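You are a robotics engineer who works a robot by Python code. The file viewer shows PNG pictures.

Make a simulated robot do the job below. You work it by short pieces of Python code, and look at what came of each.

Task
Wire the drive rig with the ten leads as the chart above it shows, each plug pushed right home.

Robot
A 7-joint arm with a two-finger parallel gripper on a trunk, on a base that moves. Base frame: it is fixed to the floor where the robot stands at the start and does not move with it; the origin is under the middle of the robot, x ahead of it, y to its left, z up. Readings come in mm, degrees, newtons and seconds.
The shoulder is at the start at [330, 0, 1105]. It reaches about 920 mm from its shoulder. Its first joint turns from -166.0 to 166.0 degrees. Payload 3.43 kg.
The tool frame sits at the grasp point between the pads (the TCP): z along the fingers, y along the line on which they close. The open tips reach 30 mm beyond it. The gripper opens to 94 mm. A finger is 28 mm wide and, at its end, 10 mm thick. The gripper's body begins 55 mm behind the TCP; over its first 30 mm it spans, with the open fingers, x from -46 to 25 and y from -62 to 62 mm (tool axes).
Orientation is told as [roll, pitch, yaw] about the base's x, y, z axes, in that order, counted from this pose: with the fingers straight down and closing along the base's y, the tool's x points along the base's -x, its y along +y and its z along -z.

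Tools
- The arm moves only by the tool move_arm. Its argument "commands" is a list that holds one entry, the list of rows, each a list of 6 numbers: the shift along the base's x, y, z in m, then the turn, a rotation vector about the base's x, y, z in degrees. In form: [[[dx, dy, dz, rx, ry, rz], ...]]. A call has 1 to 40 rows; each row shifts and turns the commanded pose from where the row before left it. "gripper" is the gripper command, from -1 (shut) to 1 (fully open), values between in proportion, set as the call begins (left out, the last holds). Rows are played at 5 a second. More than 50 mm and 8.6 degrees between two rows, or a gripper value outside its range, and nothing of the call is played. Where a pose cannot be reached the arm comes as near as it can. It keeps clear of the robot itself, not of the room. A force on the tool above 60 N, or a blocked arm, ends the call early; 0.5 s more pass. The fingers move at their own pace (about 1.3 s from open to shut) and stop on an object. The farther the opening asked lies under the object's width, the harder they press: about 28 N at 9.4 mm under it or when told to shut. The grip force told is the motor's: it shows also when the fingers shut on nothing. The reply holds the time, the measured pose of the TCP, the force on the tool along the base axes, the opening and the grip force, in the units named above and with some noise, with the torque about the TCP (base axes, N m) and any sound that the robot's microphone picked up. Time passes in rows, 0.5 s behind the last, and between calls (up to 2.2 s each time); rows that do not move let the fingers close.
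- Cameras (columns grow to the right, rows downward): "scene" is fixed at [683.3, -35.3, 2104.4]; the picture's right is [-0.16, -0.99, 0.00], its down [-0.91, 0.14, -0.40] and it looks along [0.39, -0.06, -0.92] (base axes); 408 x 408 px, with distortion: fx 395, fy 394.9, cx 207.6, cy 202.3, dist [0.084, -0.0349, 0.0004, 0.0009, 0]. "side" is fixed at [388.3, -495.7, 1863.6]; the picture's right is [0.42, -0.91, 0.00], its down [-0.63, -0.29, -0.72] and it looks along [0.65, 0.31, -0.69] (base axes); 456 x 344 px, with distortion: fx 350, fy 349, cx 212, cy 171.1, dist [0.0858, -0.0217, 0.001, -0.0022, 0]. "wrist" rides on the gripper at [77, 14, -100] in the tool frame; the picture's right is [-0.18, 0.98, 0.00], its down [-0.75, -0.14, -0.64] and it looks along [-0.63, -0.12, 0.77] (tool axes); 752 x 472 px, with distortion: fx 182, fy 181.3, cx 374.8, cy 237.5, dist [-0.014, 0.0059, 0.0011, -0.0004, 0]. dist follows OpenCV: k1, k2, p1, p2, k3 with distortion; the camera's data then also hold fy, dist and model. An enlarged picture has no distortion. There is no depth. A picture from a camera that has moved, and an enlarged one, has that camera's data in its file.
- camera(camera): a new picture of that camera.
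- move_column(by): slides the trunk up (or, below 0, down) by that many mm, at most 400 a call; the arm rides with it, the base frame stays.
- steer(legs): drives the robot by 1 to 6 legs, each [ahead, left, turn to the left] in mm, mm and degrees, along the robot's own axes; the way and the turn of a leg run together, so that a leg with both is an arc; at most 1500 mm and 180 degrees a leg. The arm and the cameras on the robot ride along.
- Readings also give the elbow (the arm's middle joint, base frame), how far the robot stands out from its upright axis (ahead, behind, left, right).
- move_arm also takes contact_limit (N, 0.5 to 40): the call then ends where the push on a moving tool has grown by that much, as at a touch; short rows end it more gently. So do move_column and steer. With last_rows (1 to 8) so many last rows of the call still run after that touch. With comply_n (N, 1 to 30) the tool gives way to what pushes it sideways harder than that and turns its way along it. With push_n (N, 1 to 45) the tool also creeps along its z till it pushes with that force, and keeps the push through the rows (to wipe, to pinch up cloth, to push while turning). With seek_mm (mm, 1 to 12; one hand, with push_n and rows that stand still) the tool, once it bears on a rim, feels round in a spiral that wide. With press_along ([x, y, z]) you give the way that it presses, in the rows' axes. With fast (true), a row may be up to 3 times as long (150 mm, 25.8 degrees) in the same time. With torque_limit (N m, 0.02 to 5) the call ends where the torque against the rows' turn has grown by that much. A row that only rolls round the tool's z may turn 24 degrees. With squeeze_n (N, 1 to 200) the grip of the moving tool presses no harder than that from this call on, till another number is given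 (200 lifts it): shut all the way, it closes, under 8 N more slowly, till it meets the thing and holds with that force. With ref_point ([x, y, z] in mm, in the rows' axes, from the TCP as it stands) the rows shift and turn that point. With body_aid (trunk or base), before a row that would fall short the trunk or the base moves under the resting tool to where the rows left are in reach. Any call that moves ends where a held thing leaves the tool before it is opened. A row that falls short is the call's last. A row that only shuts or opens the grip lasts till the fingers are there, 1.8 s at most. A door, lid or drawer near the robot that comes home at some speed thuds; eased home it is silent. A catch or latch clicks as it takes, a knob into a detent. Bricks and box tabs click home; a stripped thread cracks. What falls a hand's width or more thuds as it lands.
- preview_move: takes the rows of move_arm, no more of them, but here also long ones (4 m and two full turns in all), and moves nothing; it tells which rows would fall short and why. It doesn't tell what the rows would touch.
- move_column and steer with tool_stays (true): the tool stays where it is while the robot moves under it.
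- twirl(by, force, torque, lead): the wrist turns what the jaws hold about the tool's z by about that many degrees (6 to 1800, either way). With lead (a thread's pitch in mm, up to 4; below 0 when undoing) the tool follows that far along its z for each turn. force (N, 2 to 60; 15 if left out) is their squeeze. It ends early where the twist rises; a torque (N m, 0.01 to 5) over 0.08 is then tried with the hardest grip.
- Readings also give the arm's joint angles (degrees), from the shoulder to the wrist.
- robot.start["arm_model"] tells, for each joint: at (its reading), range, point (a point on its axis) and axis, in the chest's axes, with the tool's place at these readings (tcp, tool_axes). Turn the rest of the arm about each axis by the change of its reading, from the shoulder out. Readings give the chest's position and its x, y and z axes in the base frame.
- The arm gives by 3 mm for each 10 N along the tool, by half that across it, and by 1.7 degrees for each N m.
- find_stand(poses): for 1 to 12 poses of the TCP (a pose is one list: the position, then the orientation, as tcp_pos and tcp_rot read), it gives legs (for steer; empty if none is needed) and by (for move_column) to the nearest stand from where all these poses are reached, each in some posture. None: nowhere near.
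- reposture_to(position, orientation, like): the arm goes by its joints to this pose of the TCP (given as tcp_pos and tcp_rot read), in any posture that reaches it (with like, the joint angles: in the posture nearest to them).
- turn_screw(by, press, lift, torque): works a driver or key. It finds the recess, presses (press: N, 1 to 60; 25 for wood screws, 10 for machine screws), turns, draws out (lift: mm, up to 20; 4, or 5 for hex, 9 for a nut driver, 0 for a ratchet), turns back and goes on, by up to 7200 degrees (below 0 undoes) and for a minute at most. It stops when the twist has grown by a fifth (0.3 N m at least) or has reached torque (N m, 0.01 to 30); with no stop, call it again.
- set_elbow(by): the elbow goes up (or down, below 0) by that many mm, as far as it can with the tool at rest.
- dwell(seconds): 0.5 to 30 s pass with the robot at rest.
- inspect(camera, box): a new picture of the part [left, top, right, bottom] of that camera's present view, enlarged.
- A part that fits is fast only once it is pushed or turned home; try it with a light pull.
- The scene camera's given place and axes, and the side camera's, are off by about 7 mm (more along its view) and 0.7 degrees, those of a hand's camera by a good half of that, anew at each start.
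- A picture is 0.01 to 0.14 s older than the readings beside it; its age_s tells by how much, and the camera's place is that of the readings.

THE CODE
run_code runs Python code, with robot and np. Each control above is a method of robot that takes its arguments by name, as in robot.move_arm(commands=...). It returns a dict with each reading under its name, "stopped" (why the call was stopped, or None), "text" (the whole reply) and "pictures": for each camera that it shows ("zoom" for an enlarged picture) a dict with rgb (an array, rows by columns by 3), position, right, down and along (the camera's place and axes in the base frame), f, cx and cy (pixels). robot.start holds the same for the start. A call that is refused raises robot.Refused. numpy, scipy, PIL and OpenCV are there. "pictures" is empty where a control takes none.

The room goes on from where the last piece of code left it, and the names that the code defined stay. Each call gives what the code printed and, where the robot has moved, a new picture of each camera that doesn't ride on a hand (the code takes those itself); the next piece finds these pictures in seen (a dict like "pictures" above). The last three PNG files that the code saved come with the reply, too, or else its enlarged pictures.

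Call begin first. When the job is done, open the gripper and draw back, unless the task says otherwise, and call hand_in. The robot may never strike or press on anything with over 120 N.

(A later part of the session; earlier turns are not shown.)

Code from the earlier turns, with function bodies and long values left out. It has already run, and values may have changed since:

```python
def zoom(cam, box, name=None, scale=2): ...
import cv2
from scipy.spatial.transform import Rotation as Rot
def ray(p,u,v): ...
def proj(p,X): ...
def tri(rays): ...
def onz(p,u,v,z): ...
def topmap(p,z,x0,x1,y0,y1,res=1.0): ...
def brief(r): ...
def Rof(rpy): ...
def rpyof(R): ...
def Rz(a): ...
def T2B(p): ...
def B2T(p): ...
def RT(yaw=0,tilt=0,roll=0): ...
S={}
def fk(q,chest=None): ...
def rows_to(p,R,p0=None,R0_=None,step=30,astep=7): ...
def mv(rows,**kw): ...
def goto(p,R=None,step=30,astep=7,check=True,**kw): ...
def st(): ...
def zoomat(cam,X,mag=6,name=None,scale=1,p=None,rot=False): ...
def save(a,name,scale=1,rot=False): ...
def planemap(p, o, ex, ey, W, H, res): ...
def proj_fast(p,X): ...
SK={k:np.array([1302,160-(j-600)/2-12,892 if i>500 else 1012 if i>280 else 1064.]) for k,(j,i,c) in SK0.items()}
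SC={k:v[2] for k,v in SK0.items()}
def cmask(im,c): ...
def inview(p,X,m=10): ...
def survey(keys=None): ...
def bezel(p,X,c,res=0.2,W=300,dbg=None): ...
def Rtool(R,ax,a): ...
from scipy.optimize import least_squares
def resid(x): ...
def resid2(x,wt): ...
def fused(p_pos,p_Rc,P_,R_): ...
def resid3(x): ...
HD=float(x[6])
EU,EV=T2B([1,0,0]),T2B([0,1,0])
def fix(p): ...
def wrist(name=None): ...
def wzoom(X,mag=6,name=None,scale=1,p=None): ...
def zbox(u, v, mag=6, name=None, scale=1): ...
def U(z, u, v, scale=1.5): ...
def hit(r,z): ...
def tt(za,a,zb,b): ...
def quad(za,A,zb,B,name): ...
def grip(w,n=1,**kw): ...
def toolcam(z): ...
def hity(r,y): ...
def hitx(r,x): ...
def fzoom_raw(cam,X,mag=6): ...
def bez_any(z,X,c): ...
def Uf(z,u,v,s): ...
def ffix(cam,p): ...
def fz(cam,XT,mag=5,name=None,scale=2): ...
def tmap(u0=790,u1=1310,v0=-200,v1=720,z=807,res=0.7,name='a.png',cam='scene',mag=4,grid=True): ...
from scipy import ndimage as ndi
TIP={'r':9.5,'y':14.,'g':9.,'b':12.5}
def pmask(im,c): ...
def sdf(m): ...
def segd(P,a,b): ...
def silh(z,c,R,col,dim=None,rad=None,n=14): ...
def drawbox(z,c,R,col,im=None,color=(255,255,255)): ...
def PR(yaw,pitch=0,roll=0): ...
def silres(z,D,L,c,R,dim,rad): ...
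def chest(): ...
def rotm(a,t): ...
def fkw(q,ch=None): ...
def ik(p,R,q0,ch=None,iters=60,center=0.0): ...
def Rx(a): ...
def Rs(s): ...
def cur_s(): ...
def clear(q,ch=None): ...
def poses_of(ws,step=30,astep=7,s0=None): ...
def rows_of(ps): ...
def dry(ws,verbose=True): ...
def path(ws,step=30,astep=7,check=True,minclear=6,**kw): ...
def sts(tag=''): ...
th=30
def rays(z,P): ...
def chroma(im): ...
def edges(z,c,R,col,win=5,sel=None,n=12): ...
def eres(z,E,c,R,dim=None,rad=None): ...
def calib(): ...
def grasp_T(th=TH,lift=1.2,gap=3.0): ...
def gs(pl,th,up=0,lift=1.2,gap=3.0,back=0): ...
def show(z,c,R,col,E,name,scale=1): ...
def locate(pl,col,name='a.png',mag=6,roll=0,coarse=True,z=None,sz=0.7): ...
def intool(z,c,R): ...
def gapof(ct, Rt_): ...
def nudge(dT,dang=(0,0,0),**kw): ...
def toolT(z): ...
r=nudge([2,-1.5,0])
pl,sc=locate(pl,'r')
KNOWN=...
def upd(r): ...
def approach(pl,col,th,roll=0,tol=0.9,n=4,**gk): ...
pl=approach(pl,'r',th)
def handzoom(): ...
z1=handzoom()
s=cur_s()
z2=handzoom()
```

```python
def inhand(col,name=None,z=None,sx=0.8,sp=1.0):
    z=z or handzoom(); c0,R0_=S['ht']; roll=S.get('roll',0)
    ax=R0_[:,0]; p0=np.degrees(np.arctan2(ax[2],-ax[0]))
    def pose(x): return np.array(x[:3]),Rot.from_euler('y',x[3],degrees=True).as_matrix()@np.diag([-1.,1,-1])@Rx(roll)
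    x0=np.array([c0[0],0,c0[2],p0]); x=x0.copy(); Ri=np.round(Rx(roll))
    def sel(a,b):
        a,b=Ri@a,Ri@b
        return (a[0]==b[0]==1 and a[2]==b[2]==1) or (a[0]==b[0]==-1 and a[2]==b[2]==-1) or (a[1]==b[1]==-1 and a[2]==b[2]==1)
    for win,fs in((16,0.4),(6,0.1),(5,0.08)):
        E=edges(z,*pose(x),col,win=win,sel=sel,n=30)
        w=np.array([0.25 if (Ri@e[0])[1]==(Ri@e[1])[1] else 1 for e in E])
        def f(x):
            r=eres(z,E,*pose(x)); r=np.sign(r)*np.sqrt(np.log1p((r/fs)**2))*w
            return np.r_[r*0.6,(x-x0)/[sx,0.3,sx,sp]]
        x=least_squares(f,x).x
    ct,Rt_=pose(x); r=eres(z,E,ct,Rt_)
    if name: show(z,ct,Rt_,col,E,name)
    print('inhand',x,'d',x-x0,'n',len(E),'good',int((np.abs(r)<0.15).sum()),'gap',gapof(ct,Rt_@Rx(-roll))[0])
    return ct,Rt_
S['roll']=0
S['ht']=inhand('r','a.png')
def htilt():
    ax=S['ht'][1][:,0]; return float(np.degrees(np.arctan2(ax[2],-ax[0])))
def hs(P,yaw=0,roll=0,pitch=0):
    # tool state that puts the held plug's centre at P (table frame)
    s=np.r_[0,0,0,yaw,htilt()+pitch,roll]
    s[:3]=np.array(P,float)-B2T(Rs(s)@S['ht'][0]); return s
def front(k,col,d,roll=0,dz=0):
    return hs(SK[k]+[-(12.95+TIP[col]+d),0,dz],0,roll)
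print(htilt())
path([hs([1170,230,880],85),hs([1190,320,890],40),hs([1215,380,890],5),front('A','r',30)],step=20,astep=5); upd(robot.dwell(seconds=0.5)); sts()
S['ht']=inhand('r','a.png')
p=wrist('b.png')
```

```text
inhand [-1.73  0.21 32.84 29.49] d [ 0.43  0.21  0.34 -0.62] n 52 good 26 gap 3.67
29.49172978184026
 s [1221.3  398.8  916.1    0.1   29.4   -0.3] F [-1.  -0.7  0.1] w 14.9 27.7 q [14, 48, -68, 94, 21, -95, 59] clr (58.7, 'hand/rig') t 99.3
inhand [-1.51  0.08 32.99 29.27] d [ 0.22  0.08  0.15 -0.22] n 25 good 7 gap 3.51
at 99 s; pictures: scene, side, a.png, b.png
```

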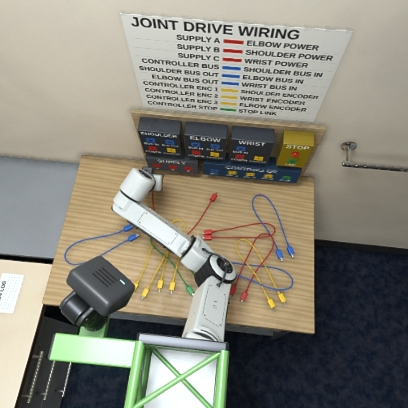

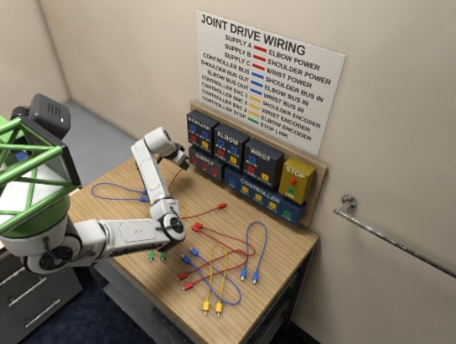

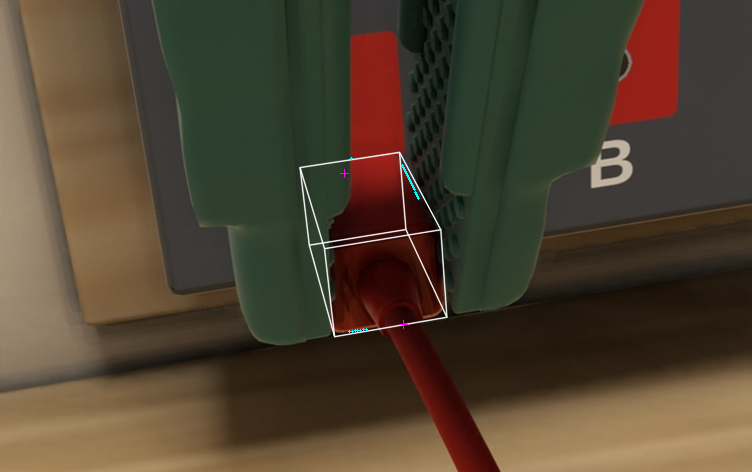

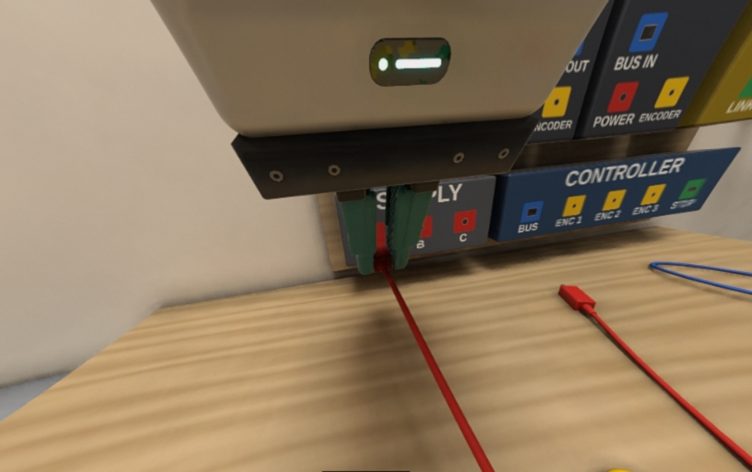

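```python
S['ht']=(np.array([-1.73,0.1,32.84]),S['ht'][1])
USED=set()
def panel_off(k,p,nmax=3):
    # apparent minus known place of free bezels near socket k (dv,dz)
    ks=sorted([j for j in SK if j not in USED and j!=k],key=lambda j:np.linalg.norm(SK[j]-SK[k]))[:7]; out=[]
    for j in ks:
        X=T2B(SK[j])
        if not inview(p,X,25) or bezel(p,X,SC[j],0.4,150) is None: continue
        b=bezel(wzoom(X,4,p=p),X,SC[j])
        if b is not None: out.append((j,(B2T(b[0])-SK[j])[1:]))
        if len(out)>=nmax: break
    return out
def tipT(p,col):
    c,R=S['ht']; return B2T(p['pt']+p['Rt']@(c+R[:,0]*(12.95+TIP[col]))),Rz(-HD)@p['Rt']@R
def tiperr(k,col,vis=True):
    p=wrist(); t,R=tipT(p,col); e=t-SK[k]
    off=panel_off(k,p) if vis else []
    ang=np.degrees([np.arctan2(R[1,0],R[0,0]),np.arcsin(R[2,0]),np.arctan2(R[2,1],R[2,2])])
    return e,ang,off
e,ang,off=tiperr('A','r'); print(e,ang,off)
nudge([-4-e[0],-e[1],-e[2]],step=8,contact_limit=5); sts()
e,ang,off=tiperr('A','r'); print(e,ang,off)
z=handzoom(); save(z['rgb'],'a.png',1,True)
fz('scene',SK['A']+[-30,0,0],6,'b.png'); fz('side',SK['A']+[-30,0,0],6,'c.png')
```

```text
[-30.53   2.07  -0.1 ] [ 0.06  0.12 -0.25] [('C', array([-0.4 , -0.09]))]
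 s [1249.5  394.8  915.9    0.1   29.4   -0.3] F [-0.1  0.2 -0.6] w 14.9 28.6 q [13, 51, -67, 88, 22, -91, 57] clr (31.6, 'hand/rig') t 101.0
[-3.07 -1.47 -1.01] [ 0.08  0.12 -0.29] [('C', array([-0.81,  0.97]))]
at 101 s; pictures: scene, side, a.png, b.png, c.png
```

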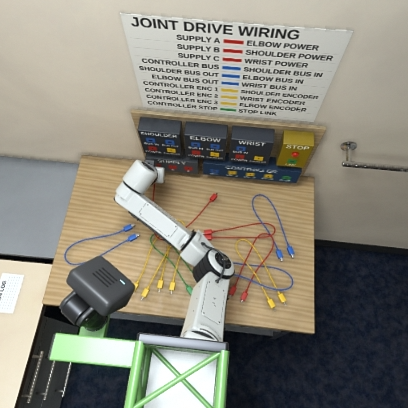

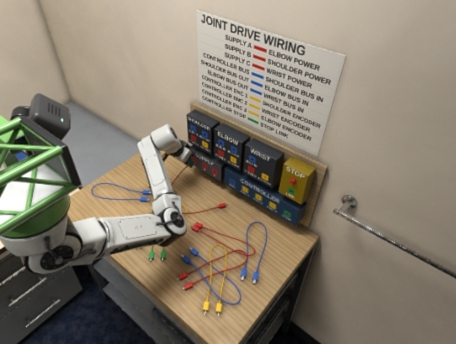

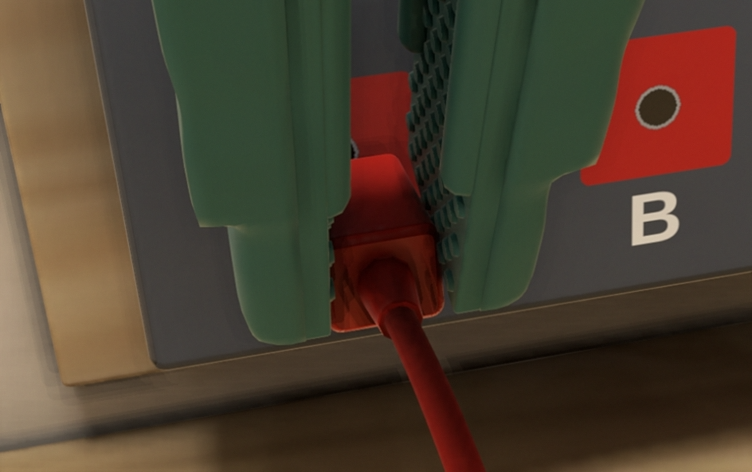

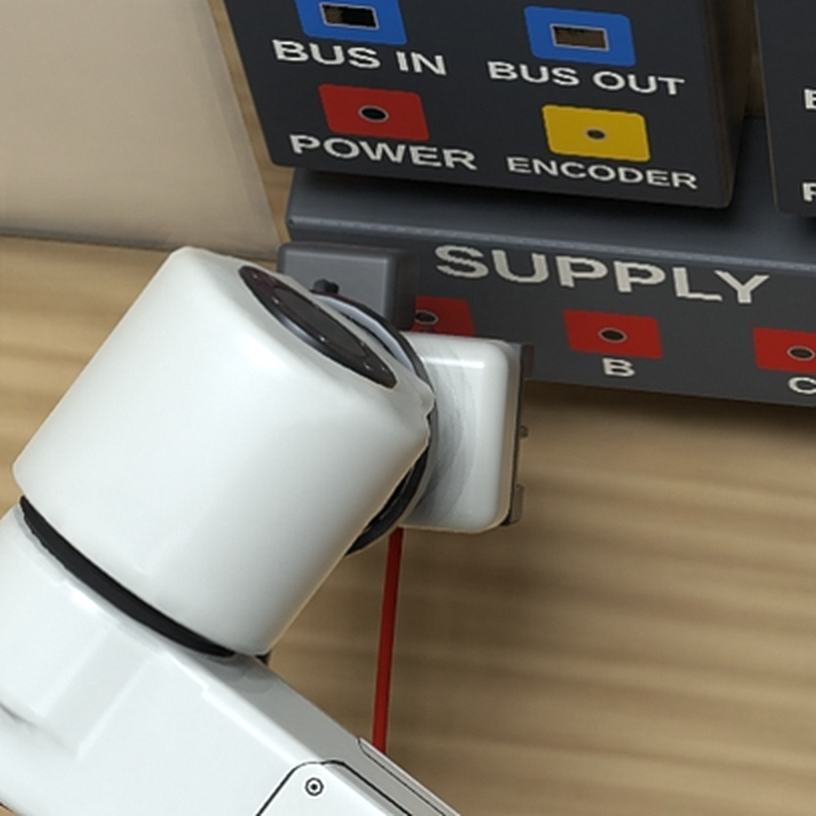

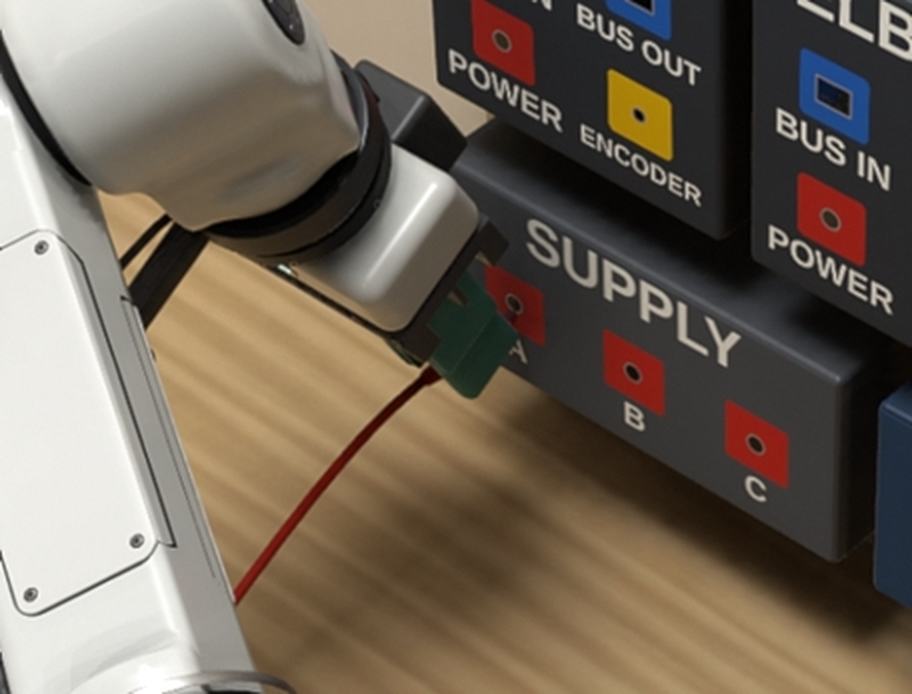

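```python
def handmask(z,held=True):
    w=S['r']['grip_width']/2; m=np.zeros(z['rgb'].shape[:2],np.uint8); t=toolcam(z)
    def box(lo,hi): return np.array([[a,b,c] for a in(lo[0],hi[0]) for b in(lo[1],hi[1]) for c in(lo[2],hi[2])],float)
    B=[box((-26,-60,-60),(26,60,-41))]
    for sg in(1,-1): B+=[box((-15,sg*(w-3.5),-55),(15,sg*(w+16),2)),box((-15,sg*(w-1),0),(15,sg*(w+11),30.5))]
    if held:
        c,R=S['ht']; B.append(c+box((-13.5,-8.2,-7.2),(13.5,8.2,7.2))@R.T); B.append(c+box((0,-4,-6.5),(27,4,6.5))@R.T)
    for b in B: cv2.fillConvexPoly(m,cv2.convexHull(np.round(proj_fast(t,b)).astype(np.int32)),1)
    return cv2.dilate(m,np.ones((5,5),np.uint8))
def panelfit(k,name=None,held=True,p=None):
    p=p or wrist(); z=wzoom(T2B(SK[k]),2.6,p=p); hm=handmask(z,held); F=chroma(z['rgb']); H,W=hm.shape; obs=[]
    t=np.arange(-4,4.01,0.1)
    for j in SK:
        if j in USED or np.linalg.norm(SK[j]-SK[k])>140: continue
        M=cmask(cv2.GaussianBlur(z['rgb'],(0,0),0.8),SC[j]).astype(np.float32)
        for ax,half,oth in((1,13.65,10.5),(2,12.65,11.5)):
            for sg in(1,-1):
                for a in np.linspace(-oth,oth,12):
                    X=np.tile(SK[j],(len(t),1)); X[:,ax]+=sg*(half+t); X[:,3-ax]+=a
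                    Q=proj_fast(z,X@Rz(HD).T)
                    if Q.min()<1 or Q[:,0].max()>W-2 or Q[:,1].max()>H-2: continue
                    m=ndi.map_coordinates(M,[Q[:,1],Q[:,0]],order=1)>.5
                    tr=np.where(m[:-1]&~m[1:])[0]; tr=tr[(tr>=12)&(tr<len(t)-13)]
                    if len(tr)!=1: continue
                    i=tr[0]; Qi=np.round(Q[i-10:i+12]).astype(int)
                    if hm[Qi[:,1],Qi[:,0]].any(): continue
                    pr=np.array([ndi.map_coordinates(F[...,c_],[Q[i-10:i+12,1],Q[i-10:i+12,0]],order=1) for c_ in range(3)]).T
                    di=pr[-1]-pr[0]
                    if di@di<300: continue
                    te=t[i-10]+0.1*((1-np.clip((pr-pr[0])@di/(di@di),0,1)).sum()-.5)
                    Xo=X[0].copy(); Xo[ax]=SK[j][ax]+sg*(half+te)
                    obs.append((Xo,ax,SK[j][ax]+sg*half))
    if len(obs)<6: return np.zeros(3),(len(obs),0,0)
    o=B2T(z['position']); Xo=np.array([a[0] for a in obs]); ax=np.array([a[1] for a in obs]); tv=np.array([a[2] for a in obs]); d=Xo-o; ii=np.arange(len(ax))
    def res(x): 
        oo=o+x; Y=oo+d*((Xo[:,0]-oo[0])/d[:,0])[:,None]; return Y[ii,ax]-tv
    x=np.zeros(3)
    for fs in(1,0.3,0.12):
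        x=least_squares(lambda x:np.r_[np.sign(res(x))*np.sqrt(np.log1p((res(x)/fs)**2))*0.7,x/[0.7,1,1]],x).x
    g=np.abs(res(x))<0.25
    if name:
        im=z['rgb'].copy()
        for q,gg in zip(proj_fast(z,Xo@Rz(HD).T),g): cv2.circle(im,tuple(np.round(q).astype(int)),1,(0,255,255) if gg else (255,0,255),-1)
        save(im,name,1,True)
    return x,(len(obs),int((g&(ax==1)).sum()),int((g&(ax==2)).sum()))
def tiperr(k,col,name=None):
    p=wrist(); t,R=tipT(p,col); x,n=panelfit(k,name,p=p); e=t+x-SK[k]
    ang=np.degrees([np.arctan2(R[1,0],R[0,0]),np.arcsin(R[2,0]),np.arctan2(R[2,1],R[2,2])])
    print('  tip err',e,'ang',ang.round(1),'camcorr',x,n,'F',B2T(S['r'].get('mean force',S['r']['force'])).round(1))
    return e,ang
def align(k,col,d=2.0,tol=0.5,n=6):
    for i in range(n):
        e,ang=tiperr(k,col,'a.png')
        if np.linalg.norm(e[1:])<tol and abs(e[0]+d)<1.5: break
        if i<n-1: nudge([-d-e[0] if abs(e[0]+d)>1 else 0,-e[1],-e[2]],step=8,contact_limit=5)
    return e
align('A','r')
```

```text
tip err [-2.53 -0.93 -2.14] ang [ 0.1  0.1 -0.3] camcorr [ 0.55  0.54 -1.13] (75, 33, 39) F [ 0.  -0.5 -0.1]
  tip err [-1.94  0.37  0.16] ang [ 0.1  0.  -0.3] camcorr [0.46 0.26 0.39] (80, 32, 44) F [-0.3 -0.4 -0.5]
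at 102 s; pictures: scene, side, a.png
```

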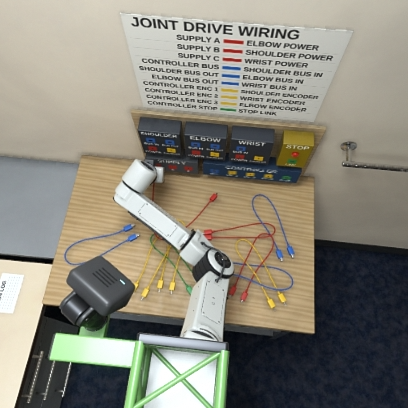

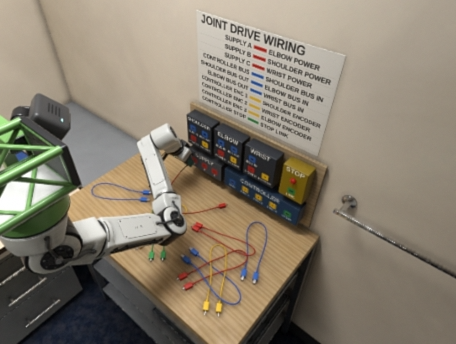

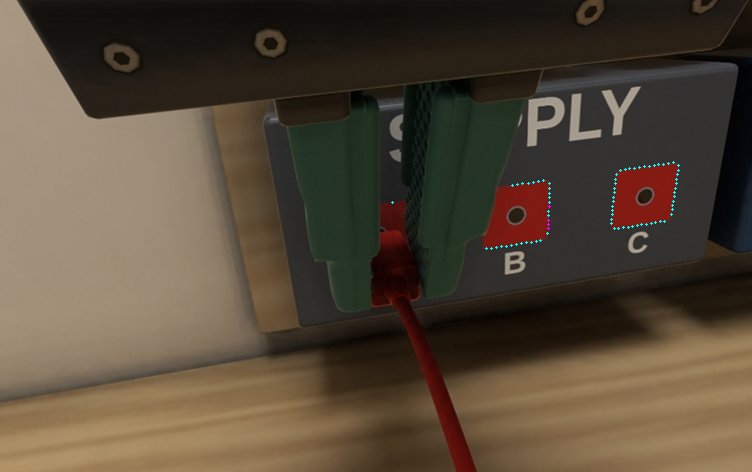

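```python
for i in range(7):
    r=nudge([2,0,0],step=1,contact_limit=10,rest=3)
    e,ang=tiperr('A','r','a.png')
    if r['stopped'] or B2T(r['force'])[0]<-8: break
z=handzoom(); save(z['rgb'],'b.png',1,True)
```

```text
tip err [-0.1  -0.26  1.31] ang [-0.1  0.  -0.4] camcorr [ 0.62  0.67 -0.37] (83, 37, 45) F [-2.  -1.6  0.6]
  tip err [ 0.48 -0.27  1.27] ang [-0.1  0.  -0.4] camcorr [ 0.67  0.66 -0.41] (83, 36, 45) F [-2.6 -1.8  1.2]
  tip err [ 1.42 -0.16  1.44] ang [-0.  -0.1 -0.4] camcorr [ 0.32  0.81 -0.07] (82, 37, 44) F [-5.5 -2.1  1.1]
  tip err [ 2.77 -0.25  1.45] ang [-0.1 -0.  -0.4] camcorr [ 0.53  0.39 -0.24] (84, 35, 45) F [-7.  -2.9  2.9]
  tip err [ 3.49 -0.23  1.33] ang [ 0.1 -0.3 -0.4] camcorr [0.8  1.26 0.38] (83, 38, 42) F [-9.4 -1.4  3.1]
at 108 s; pictures: scene, side, a.png, b.png
```

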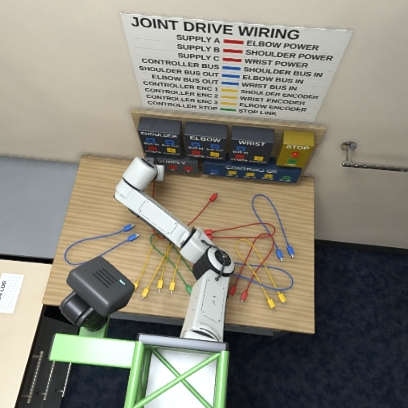

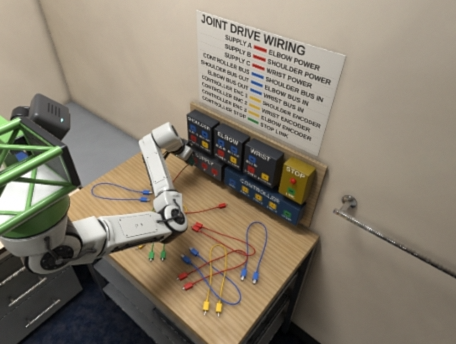

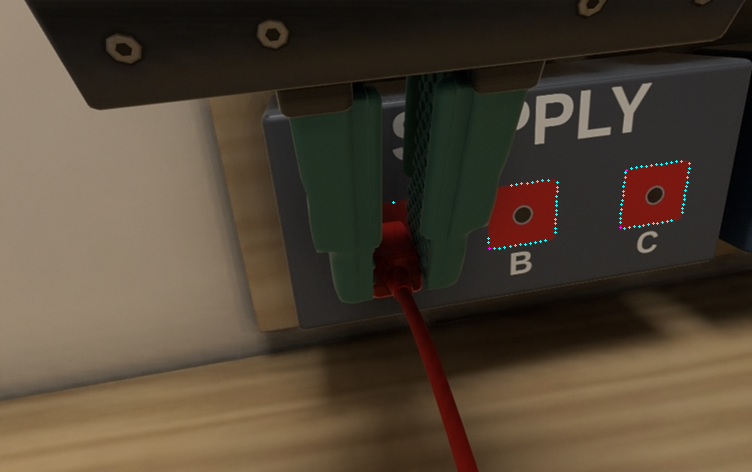

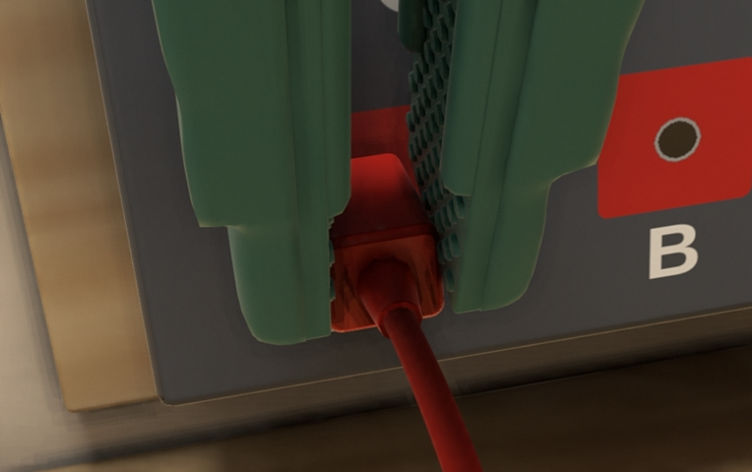

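```python
for i in range(8):
    F=B2T(S['r'].get('mean force',S['r']['force']))
    r=nudge([2,F[1]*0.15,F[2]*0.15],step=1.1,contact_limit=10,rest=3)
    e,ang=tiperr('A','r','a.png')
    if r['stopped'] or B2T(r['force'])[0]<-20: break
z=handzoom(); save(z['rgb'],'b.png',1,True)
fz('side',SK['A']+[-30,0,0],6,'c.png')
```

```text
tip err [ 6.49 -0.21  1.25] ang [ 0.  -0.3 -0.4] camcorr [ 0.52  0.67 -0.13] (85, 40, 45) F [-9.6 -1.9  3.1]
  >> heard: snap
  tip err [ 7.86 -0.08  1.36] ang [ 0.  -0.4 -0.4] camcorr [0.08 0.23 0.19] (87, 40, 47) F [-9.3 -1.9  1.6]
  tip err [ 8.29 -0.28  1.16] ang [ 0.  -0.8 -0.4] camcorr [ 0.29  0.02 -0.53] (86, 40, 46) F [-14.4  -1.3   0.5]
  tip err [ 8.13 -0.17  1.19] ang [ 0.1 -1.  -0.4] camcorr [0.63 0.14 0.1 ] (86, 40, 46) F [-21.1  -2.    1.6]
at 113 s; pictures: scene, side, a.png, b.png, c.png
```

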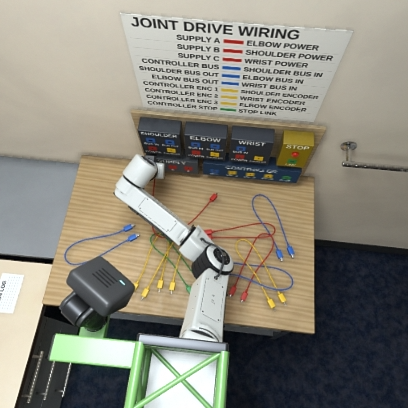

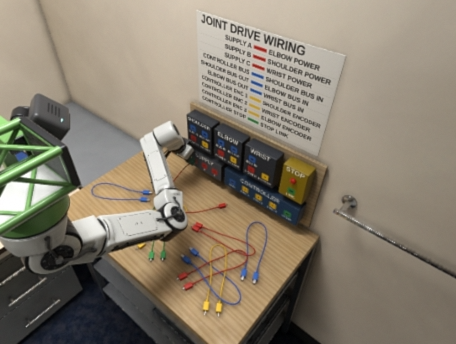

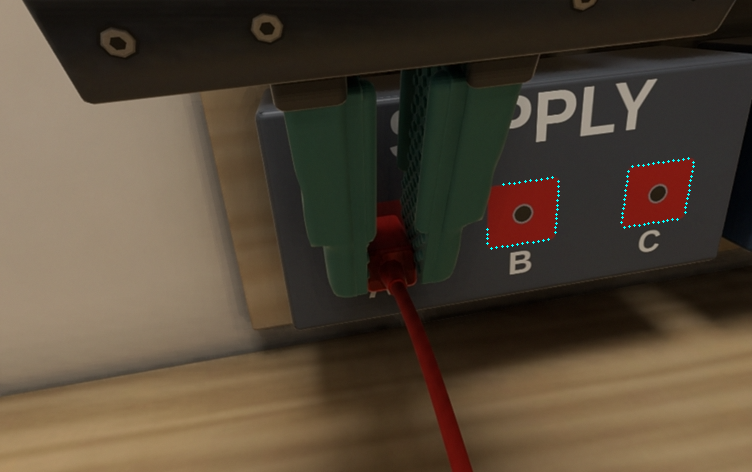

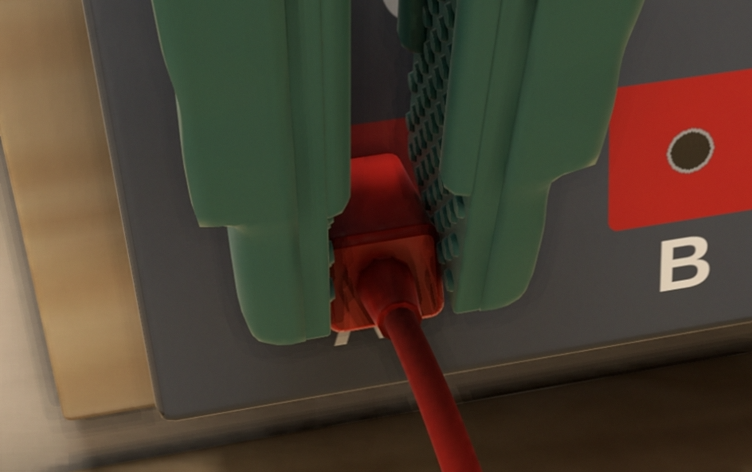

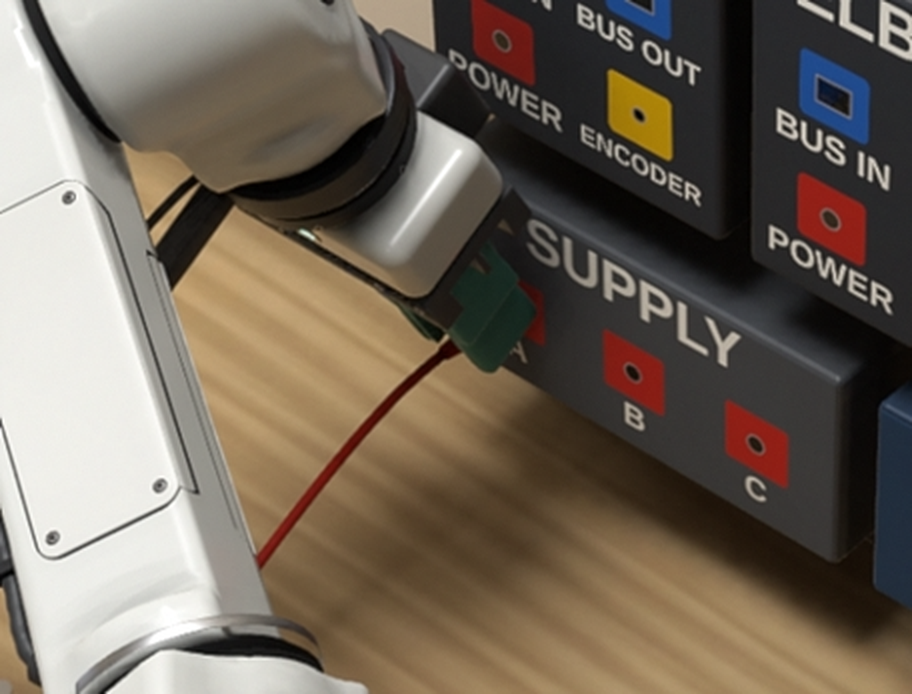

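```python
for i in range(6):
    F=B2T(S['r'].get('mean force',S['r']['force']))
    if F[0]>1.5: break
    r=nudge([min(-0.8,F[0]*0.17),F[1]*0.1,F[2]*0.1],step=1.5,contact_limit=10,rest=3)
    e,ang=tiperr('A','r')
grip(28,2); upd(robot.dwell(seconds=0.5)); sts()
USED.add('A')
z=wzoom(T2B(SK['A']+[-13,0,0]),6); x,n=panelfit('A',held=False); print(x,n)
c=T2B(SK['A']+[-12.95,0,0]-x); save(drawbox(z,c,PR(0),'r'),'b.png',1,True); zin=(z,c)
s=cur_s(); path([s+[-12,0,20,0,0,0],s+[-70,0,100,0,0,0]],step=15); sts()
fz('side',SK['A']+[-30,0,0],6,'c.png')
path([[1050,-150,1050,0,20,0]]); tmap()
```

```text
tip err [ 8.18 -0.15  1.31] ang [ 0.1 -0.7 -0.3] camcorr [-0.03  0.61 -0.69] (85, 40, 45) F [-10.8  -0.6  -1.9]
  tip err [ 8.27 -0.17  1.27] ang [ 0.2 -0.2 -0.2] camcorr [ 0.83  0.16 -0.22] (87, 40, 47) F [-3.   1.2 -1.2]
  tip err [ 8.17 -0.16  1.19] ang [ 0.3 -0.1 -0.1] camcorr [ 0.01  0.53 -0.07] (85, 40, 45) F [-0.3  2.4 -1.4]
  tip err [ 8.19 -0.19  1.28] ang [ 0.3 -0.1 -0.1] camcorr [0.02 0.48 0.  ] (85, 39, 45) F [-0.8  2.4 -1.6]
  tip err [ 7.98 -0.05  1.38] ang [ 0.3 -0.  -0.1] camcorr [ 0.56  0.02 -0.61] (86, 40, 46) F [ 2.3  2.5 -2. ]
 s [1260.4  395.2  916.7   -0.2   29.2   -0.1] F [-0.1  0.7  0.1] w 28.0 0.1 q [12, 52, -67, 86, 24, -90, 57] clr (20.8, 'hand/rig') t 120.9
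[-0.35  0.77 -0.18] (75, 33, 39)
 s [1189.2  394.1 1017.7   -0.2   29.2   -0.1] F [-0.1  0.3 -0.2] w 28.0 0.0 q [14, 53, -62, 107, 26, -111, 61] clr (93.4, 'hand/rig') t 123.1
at 127 s; pictures: scene, side, b.png, c.png, a.png
```

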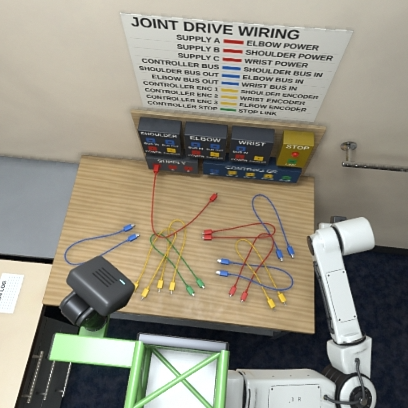

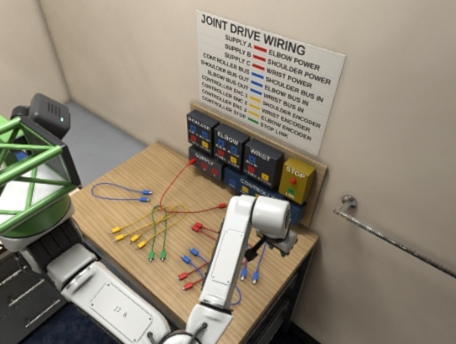

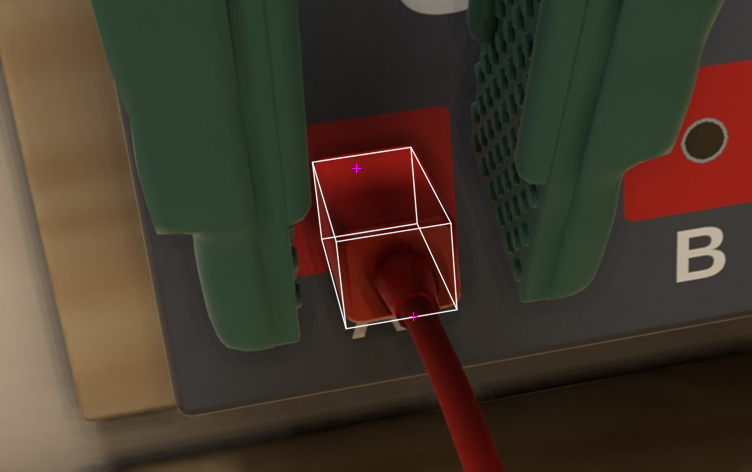

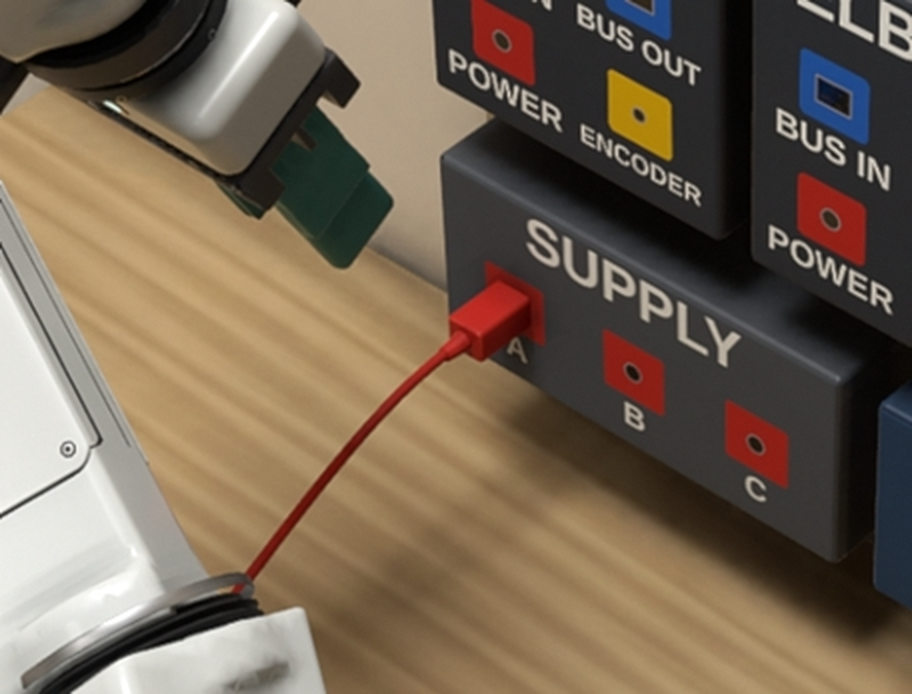

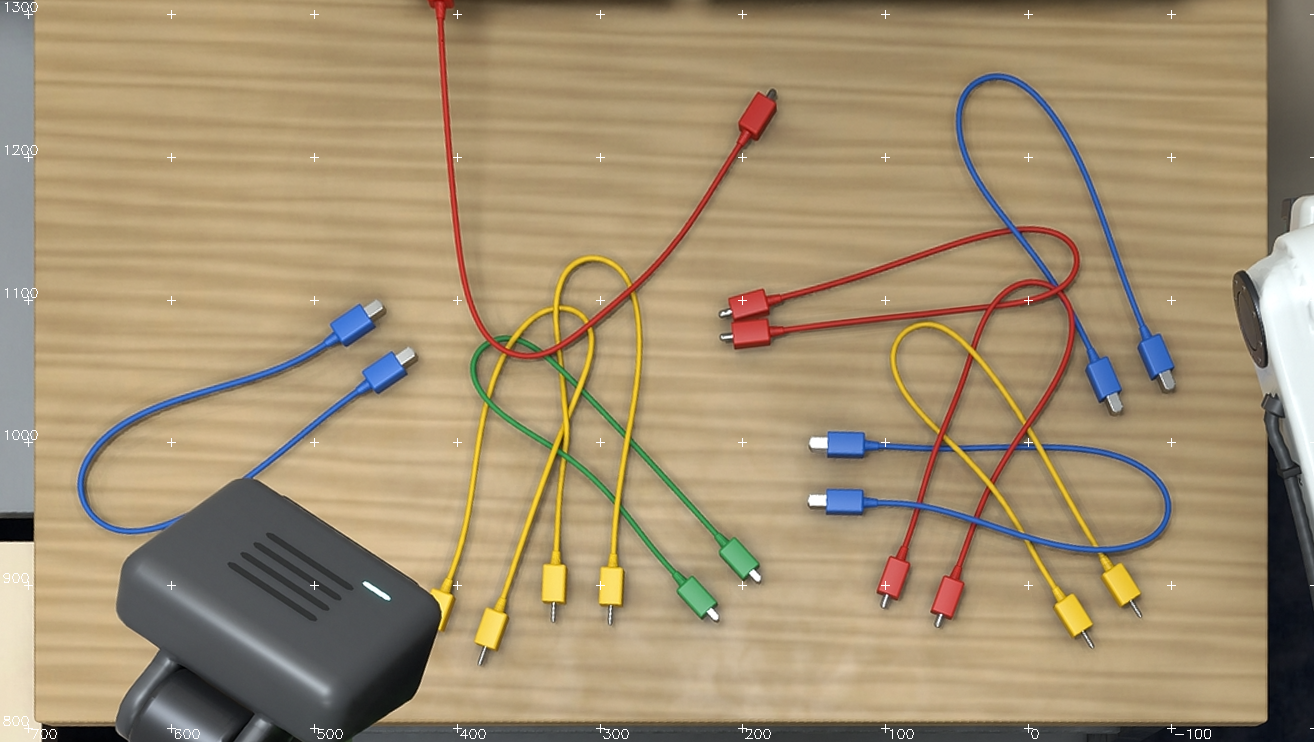

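```python
grip(60)
path([[1150,200,1000,60,40,0],[1235,315,915,75,45,0]]); upd(robot.dwell(seconds=0.5)); sts()
p=wrist('b.png'); x,n=panelfit('B',held=False,p=p); print(x,n)
z=wzoom(T2B(SK['A']+[-13,0,0]),6,p=p)
c=T2B(SK['A']+[-12.95,0,0]-x); 
save(np.hstack([drawbox(z,c,PR(0),'r')[136:336,246:506],z['rgb'][136:336,246:506]]),'a.png',3,True)
```

```text
s [1235.6  310.7  914.2   74.7   44.6    0.1] F [-0.2 -0.6 -0.3] w 60.0 0.0 q [41, 59, -77, 91, 82, -64, -34] clr (14.7, 'hand/rig') t 133.3
[-0.44  1.37 -0.17] (48, 24, 22)
at 133 s; pictures: scene, side, b.png, a.png
```

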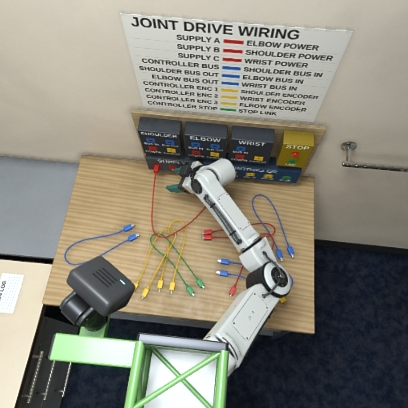

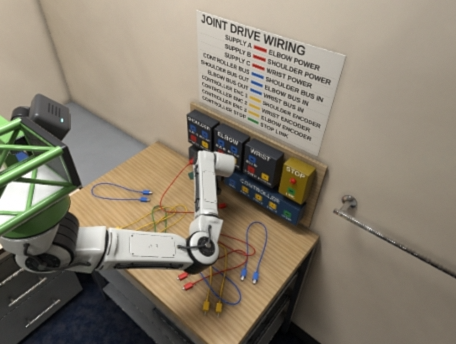

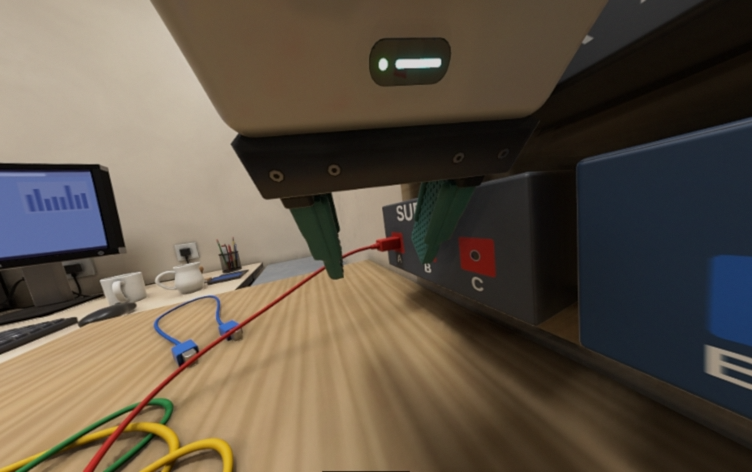

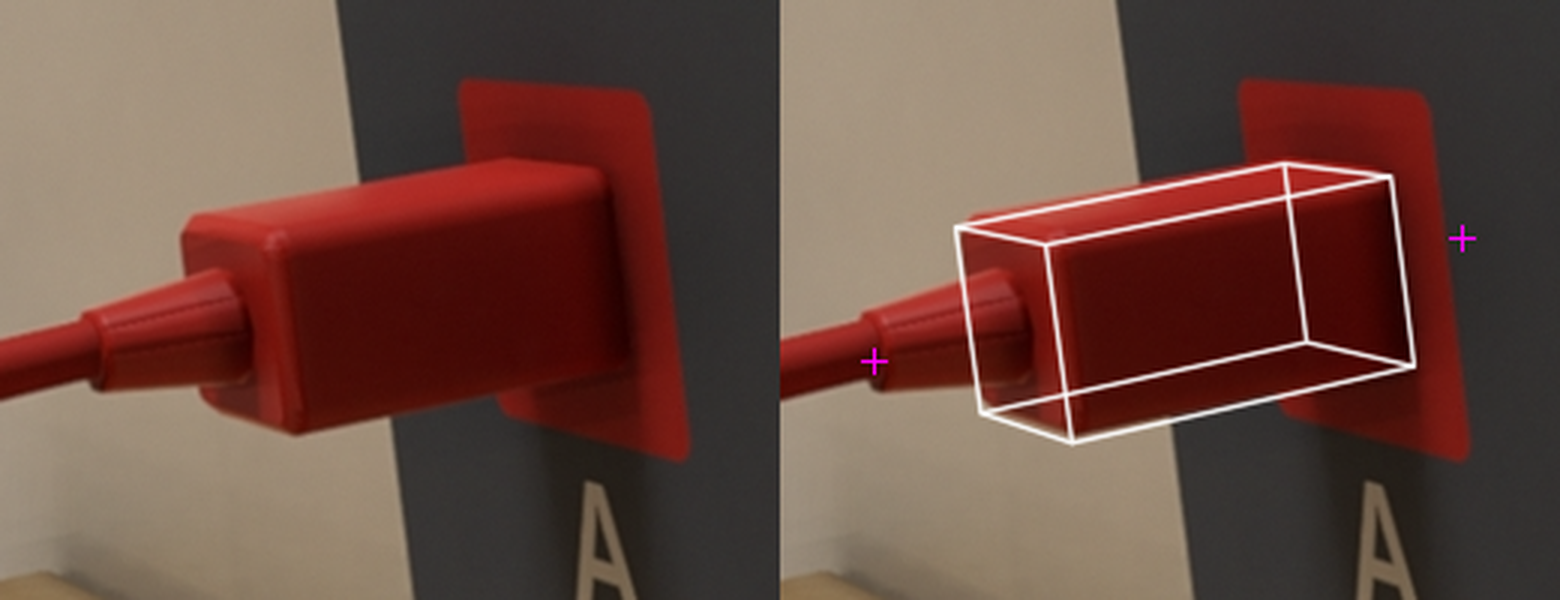

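```python
DIM=np.array([26.0,15.35,13.3]); ZP=806.9; ZT=800.25
grip(14)
path([[1180,250,960,90,25,0],[1108,150,900,105,0,0],[1108,150,860,105,0,0]]); upd(robot.dwell(seconds=0.5)); sts()
pa_,sc=locate((1096,195,104),'r','b.png',mag=4); print(pa_,sc)
def wmap(c,size=160,z=805,res=0.25,name='a.png',mag=2.5,yaw=0):
    zz=wzoom(T2B([c[0],c[1],z]),mag); n=int(size/res)
    im=planemap(zz,T2B([c[0],c[1],z]),-EV,-EU,n,n,res).copy()
    for u in range(int((c[0]-size/2)//20+1)*20,int(c[0]+size/2),20):
        i=int((c[0]-u)/res+n/2); cv2.putText(im,str(u),(0,i),0,0.4,(255,255,255))
        for v in range(int((c[1]-size/2)//20+1)*20,int(c[1]+size/2),20):
            j=int((c[1]-v)/res+n/2); cv2.drawMarker(im,(j,i),(255,255,255),cv2.MARKER_CROSS,5,1); cv2.putText(im,str(v),(j-10,n-3),0,0.4,(255,255,255))
    save(im,name)
wmap((1100,160))
```

```text
s [1109.   153.   859.   105.2   -0.2    0.1] F [ 0.3  0.3 -0.4] w 14.2 0.0 q [56, 71, -101, 112, 68, -87, -47] clr (111.9, 'hand/table') t 137.5
numpy/_core/fromnumeric.py:3860: RuntimeWarning: Mean of empty slice.
  return _methods._mean(a, axis=axis, dtype=dtype,
numpy/_core/_methods.py:144: RuntimeWarning: invalid value encountered in scalar divide
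  ret = ret.dtype.type(ret / rcount)
[1098.02  176.71   87.3   807.42] (np.float64(0.75), 21, 0.071)
at 137 s; pictures: scene, side, b.png, a.png
```

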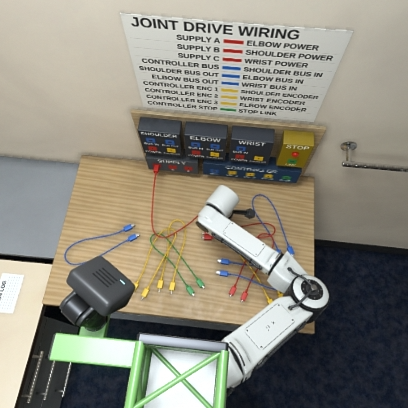

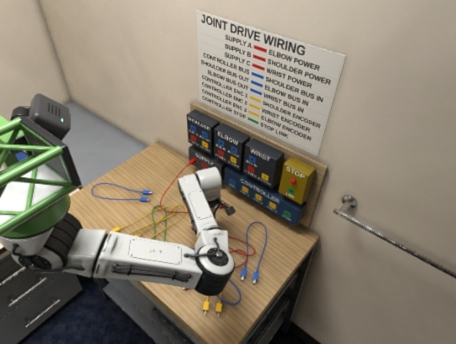

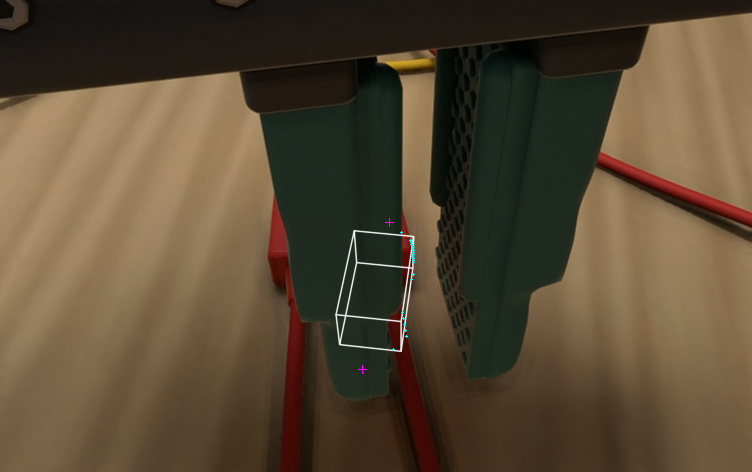

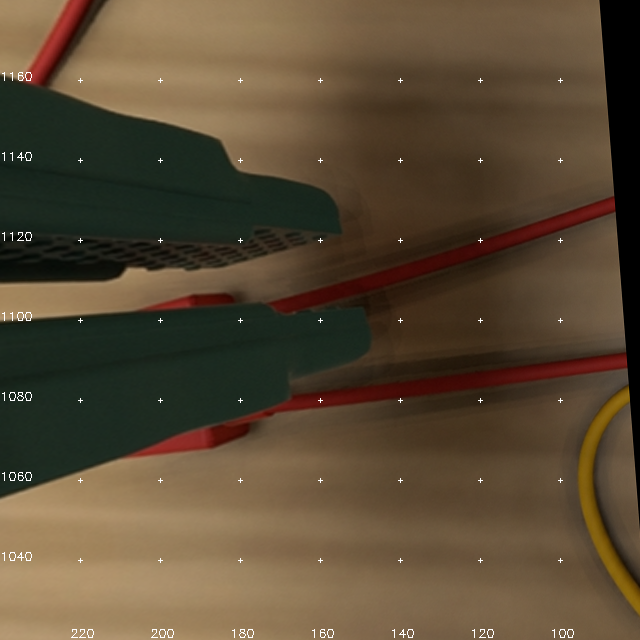

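```python
import warnings; warnings.filterwarnings('ignore')
path([[1109,150,832,105,0,0]],step=6,contact_limit=4,check=False); sts()
grip(0,squeeze_n=10); sts()
nudge([8,0,3],step=4); nudge([18,0,0],(-8,0,0),step=5); nudge([0,0,-2.5],contact_limit=4); sts()
grip(14,squeeze_n=200)
s=cur_s(); path([s+[0,0,50,0,0,0]],check=False)
grip(30)
pl=(1121,195,98); th=40
path([gs(pl,th,60),gs(pl,th,35)]); upd(robot.dwell(seconds=0.5)); sts()
pl,sc=locate(pl,'r',mag=4); print(pl,sc)
```

```text
s [1108.2  149.2  832.3  105.2   -0.2    0.2] F [ 0.2 -0.6 -0.2] w 14.2 0.1 q [56, 69, -104, 110, 66, -85, -48] clr (85.9, 'hand/table') t 138.9
 s [1107.4  146.7  832.3  105.3    0.3   -0. ] F [-0.3 -0.4  0.5] w 3.8 12.5 q [56, 69, -103, 109, 66, -85, -48] clr (86.9, 'hand/table') t 140.6
 s [1134.6  149.1  832.6   97.2    0.1    0.1] F [-0.2 -1.   0.2] w 3.8 11.5 q [53, 68, -101, 103, 66, -86, -43] clr (85.5, 'hand/table') t 143.8
 s [1125.5  170.5  869.6   98.    39.9   -0.2] F [-0.8 -0.3  0.8] w 29.5 0.1 q [61, 59, -84, 97, 95, -81, -66] clr (71.2, 'hand/table') t 148.8
[1128.14  196.56   99.13  807.29] (np.float64(0.3), 57, 0.074)
at 149 s; pictures: scene, side, a.png
```

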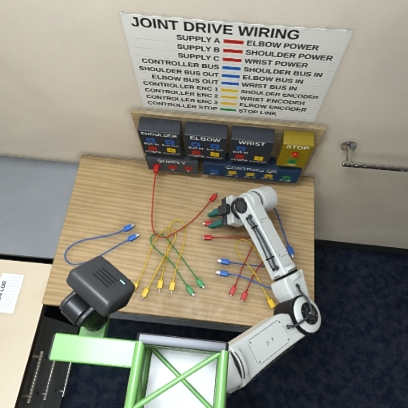

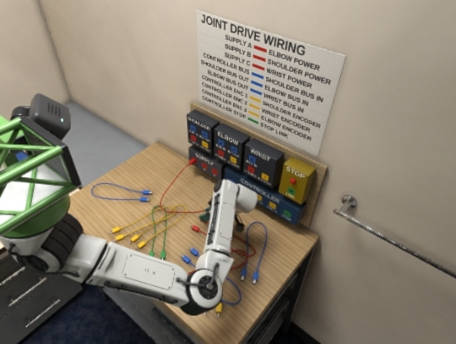

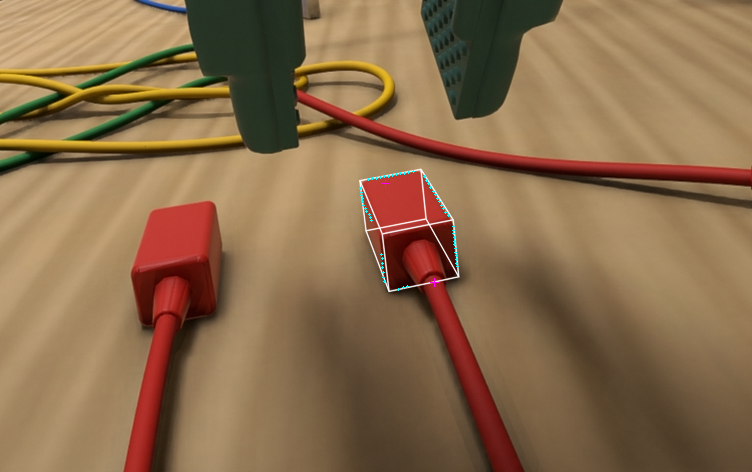

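```python
def pick(pl,col,th,roll=0,w=30,lift=40,hover=True,**gk):
    if abs(S['r']['grip_width']-w)>2: grip(w)
    yw=pl[2]
    if hover:
        path([gs(pl,th,35,**gk)],step=20); upd(robot.dwell(seconds=0.5))
        pl,sc=locate(pl,col,roll=roll,mag=5); print('hover',pl,sc)
        if sc[0]>0.45 or sc[1]<28: raise RuntimeError('poor fit')
    path([gs(pl,th,7,**gk)],step=10,contact_limit=6); upd(robot.dwell(seconds=0.5))
    pl=approach(pl,col,th,roll,**gk)
    S['ht']=intool(S['z'],*S['pose']); S['roll']=roll; S['col']=col
    g=gapof(S['ht'][0],S['ht'][1]@Rx(-roll))
    if th and not(1.8<g[0]<6.5 and g[1]<3.2 and abs(g[2])<3): raise RuntimeError('grasp pose off '+str(g))
    grip(0); upd(robot.dwell(seconds=0.5)); sts('closed')
    if not 11.5<S['r']['grip_width']<16: raise RuntimeError('width')
    s=cur_s(); path([s+[0,0,lift,0,0,0]],step=10,check=False); upd(robot.dwell(seconds=0.5))
    S['ht']=inhand(col,'b.png'); S['href']=handzoom()
    return pl
def mF(): return B2T(S['r'].get('mean force',S['r']['force']))
def insert(k,col,fmax=19,d=2.0):
    e=align(k,col,d)
    if np.linalg.norm(e[1:])>1.0: raise RuntimeError('not aligned')
    snapped=False
    for i in range(16):
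        F=mF(); lat=np.where(np.abs(F[1:])>1.0,F[1:]*0.12,0)
        r=nudge([2.5 if F[0]>-12 else 1.8,*lat],step=1.3,contact_limit=10,rest=3)
        snapped|='snap' in r['text'] or 'click' in r['text']
        e,ang=tiperr(k,col,'a.png'); F=mF()
        if F[0]<-fmax or (e[0]<1.2 and F[0]<-9): break
    print('snapped',snapped,'depth',round(e[0],1),'of',TIP[col])
    return snapped and e[0]>TIP[col]-2.5
def release(k,col,w=28):
    for i in range(6):
        F=mF()
        if F[0]>-3: break
        nudge([min(-0.8,F[0]*0.18),F[1]*0.1,F[2]*0.1],step=1.5,contact_limit=10,rest=3)
    grip(w,2); USED.add(k)
    s=cur_s(); zt=B2T(S['R'][:,2]); xt=B2T(S['R'][:,0])
    d=-zt*25+np.array([-4,0,0])
    path([s+np.r_[d,0,0,0]],step=8,check=False,contact_limit=6); upd(robot.dwell(seconds=0.5))
    wzoom(T2B(SK[k]+[-13,0,0]),4,'b.png')
th=33
pl=pick(pl,'r',th)
path([hs([1150,250,885],65),hs([1190,310,895],25),front('B','r',30,dz=3)],step=20,astep=5); upd(robot.dwell(seconds=0.5)); sts()
wrist('c.png')
```

```text
hover [1128.54  196.71   98.59  806.48] (np.float64(0.21), 62, 0.082)
plug [1128.52  198.     99.34  806.87] [0.26, 57.0, 0.073] gap/lift/y [5.49, 8.27, -2.27] corr [ 2.06  2.97 -7.05] 0.7
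plug [1127.74  196.52   98.49  807.36] [0.19, 62.0, 0.176] gap/lift/y [1.99, 0.84, 1.54] corr [-1.6  -1.16  0.37] -0.6
plug [1128.22  196.69   98.4   807.02] [0.24, 60.0, 0.114] gap/lift/y [1.57, 1.23, -0.23] corr [ 0.2  -1.33 -0.02] -0.8
plug [1127.48  196.55   99.02  806.88] [0.29, 55.0, 0.063] gap/lift/y [2.73, 0.16, 0.43] corr [-0.15 -0.17  1.06] 0.8
closed s [1131.3  178.7  834.6   98.2   33.3    0.1] F [-1.1  0.4  0.2] w 14.9 27.6 q [58, 59, -88, 96, 89, -79, -64] clr (51.2, 'hand/table') t 156.2
inhand [-0.1   0.28 32.25 32.37] d [ 0.47  0.28  0.4  -0.86] n 54 good 43 gap 2.41
 s [1221.4  340.2  918.1   -0.1   32.1    0.2] F [-0.7 -0.1  0. ] w 14.9 28.0 q [28, 52, -81, 102, 25, -90, 62] clr (63.4, 'hand/rig') t 162.8
at 163 s; pictures: scene, side, a.png, b.png, c.png
```

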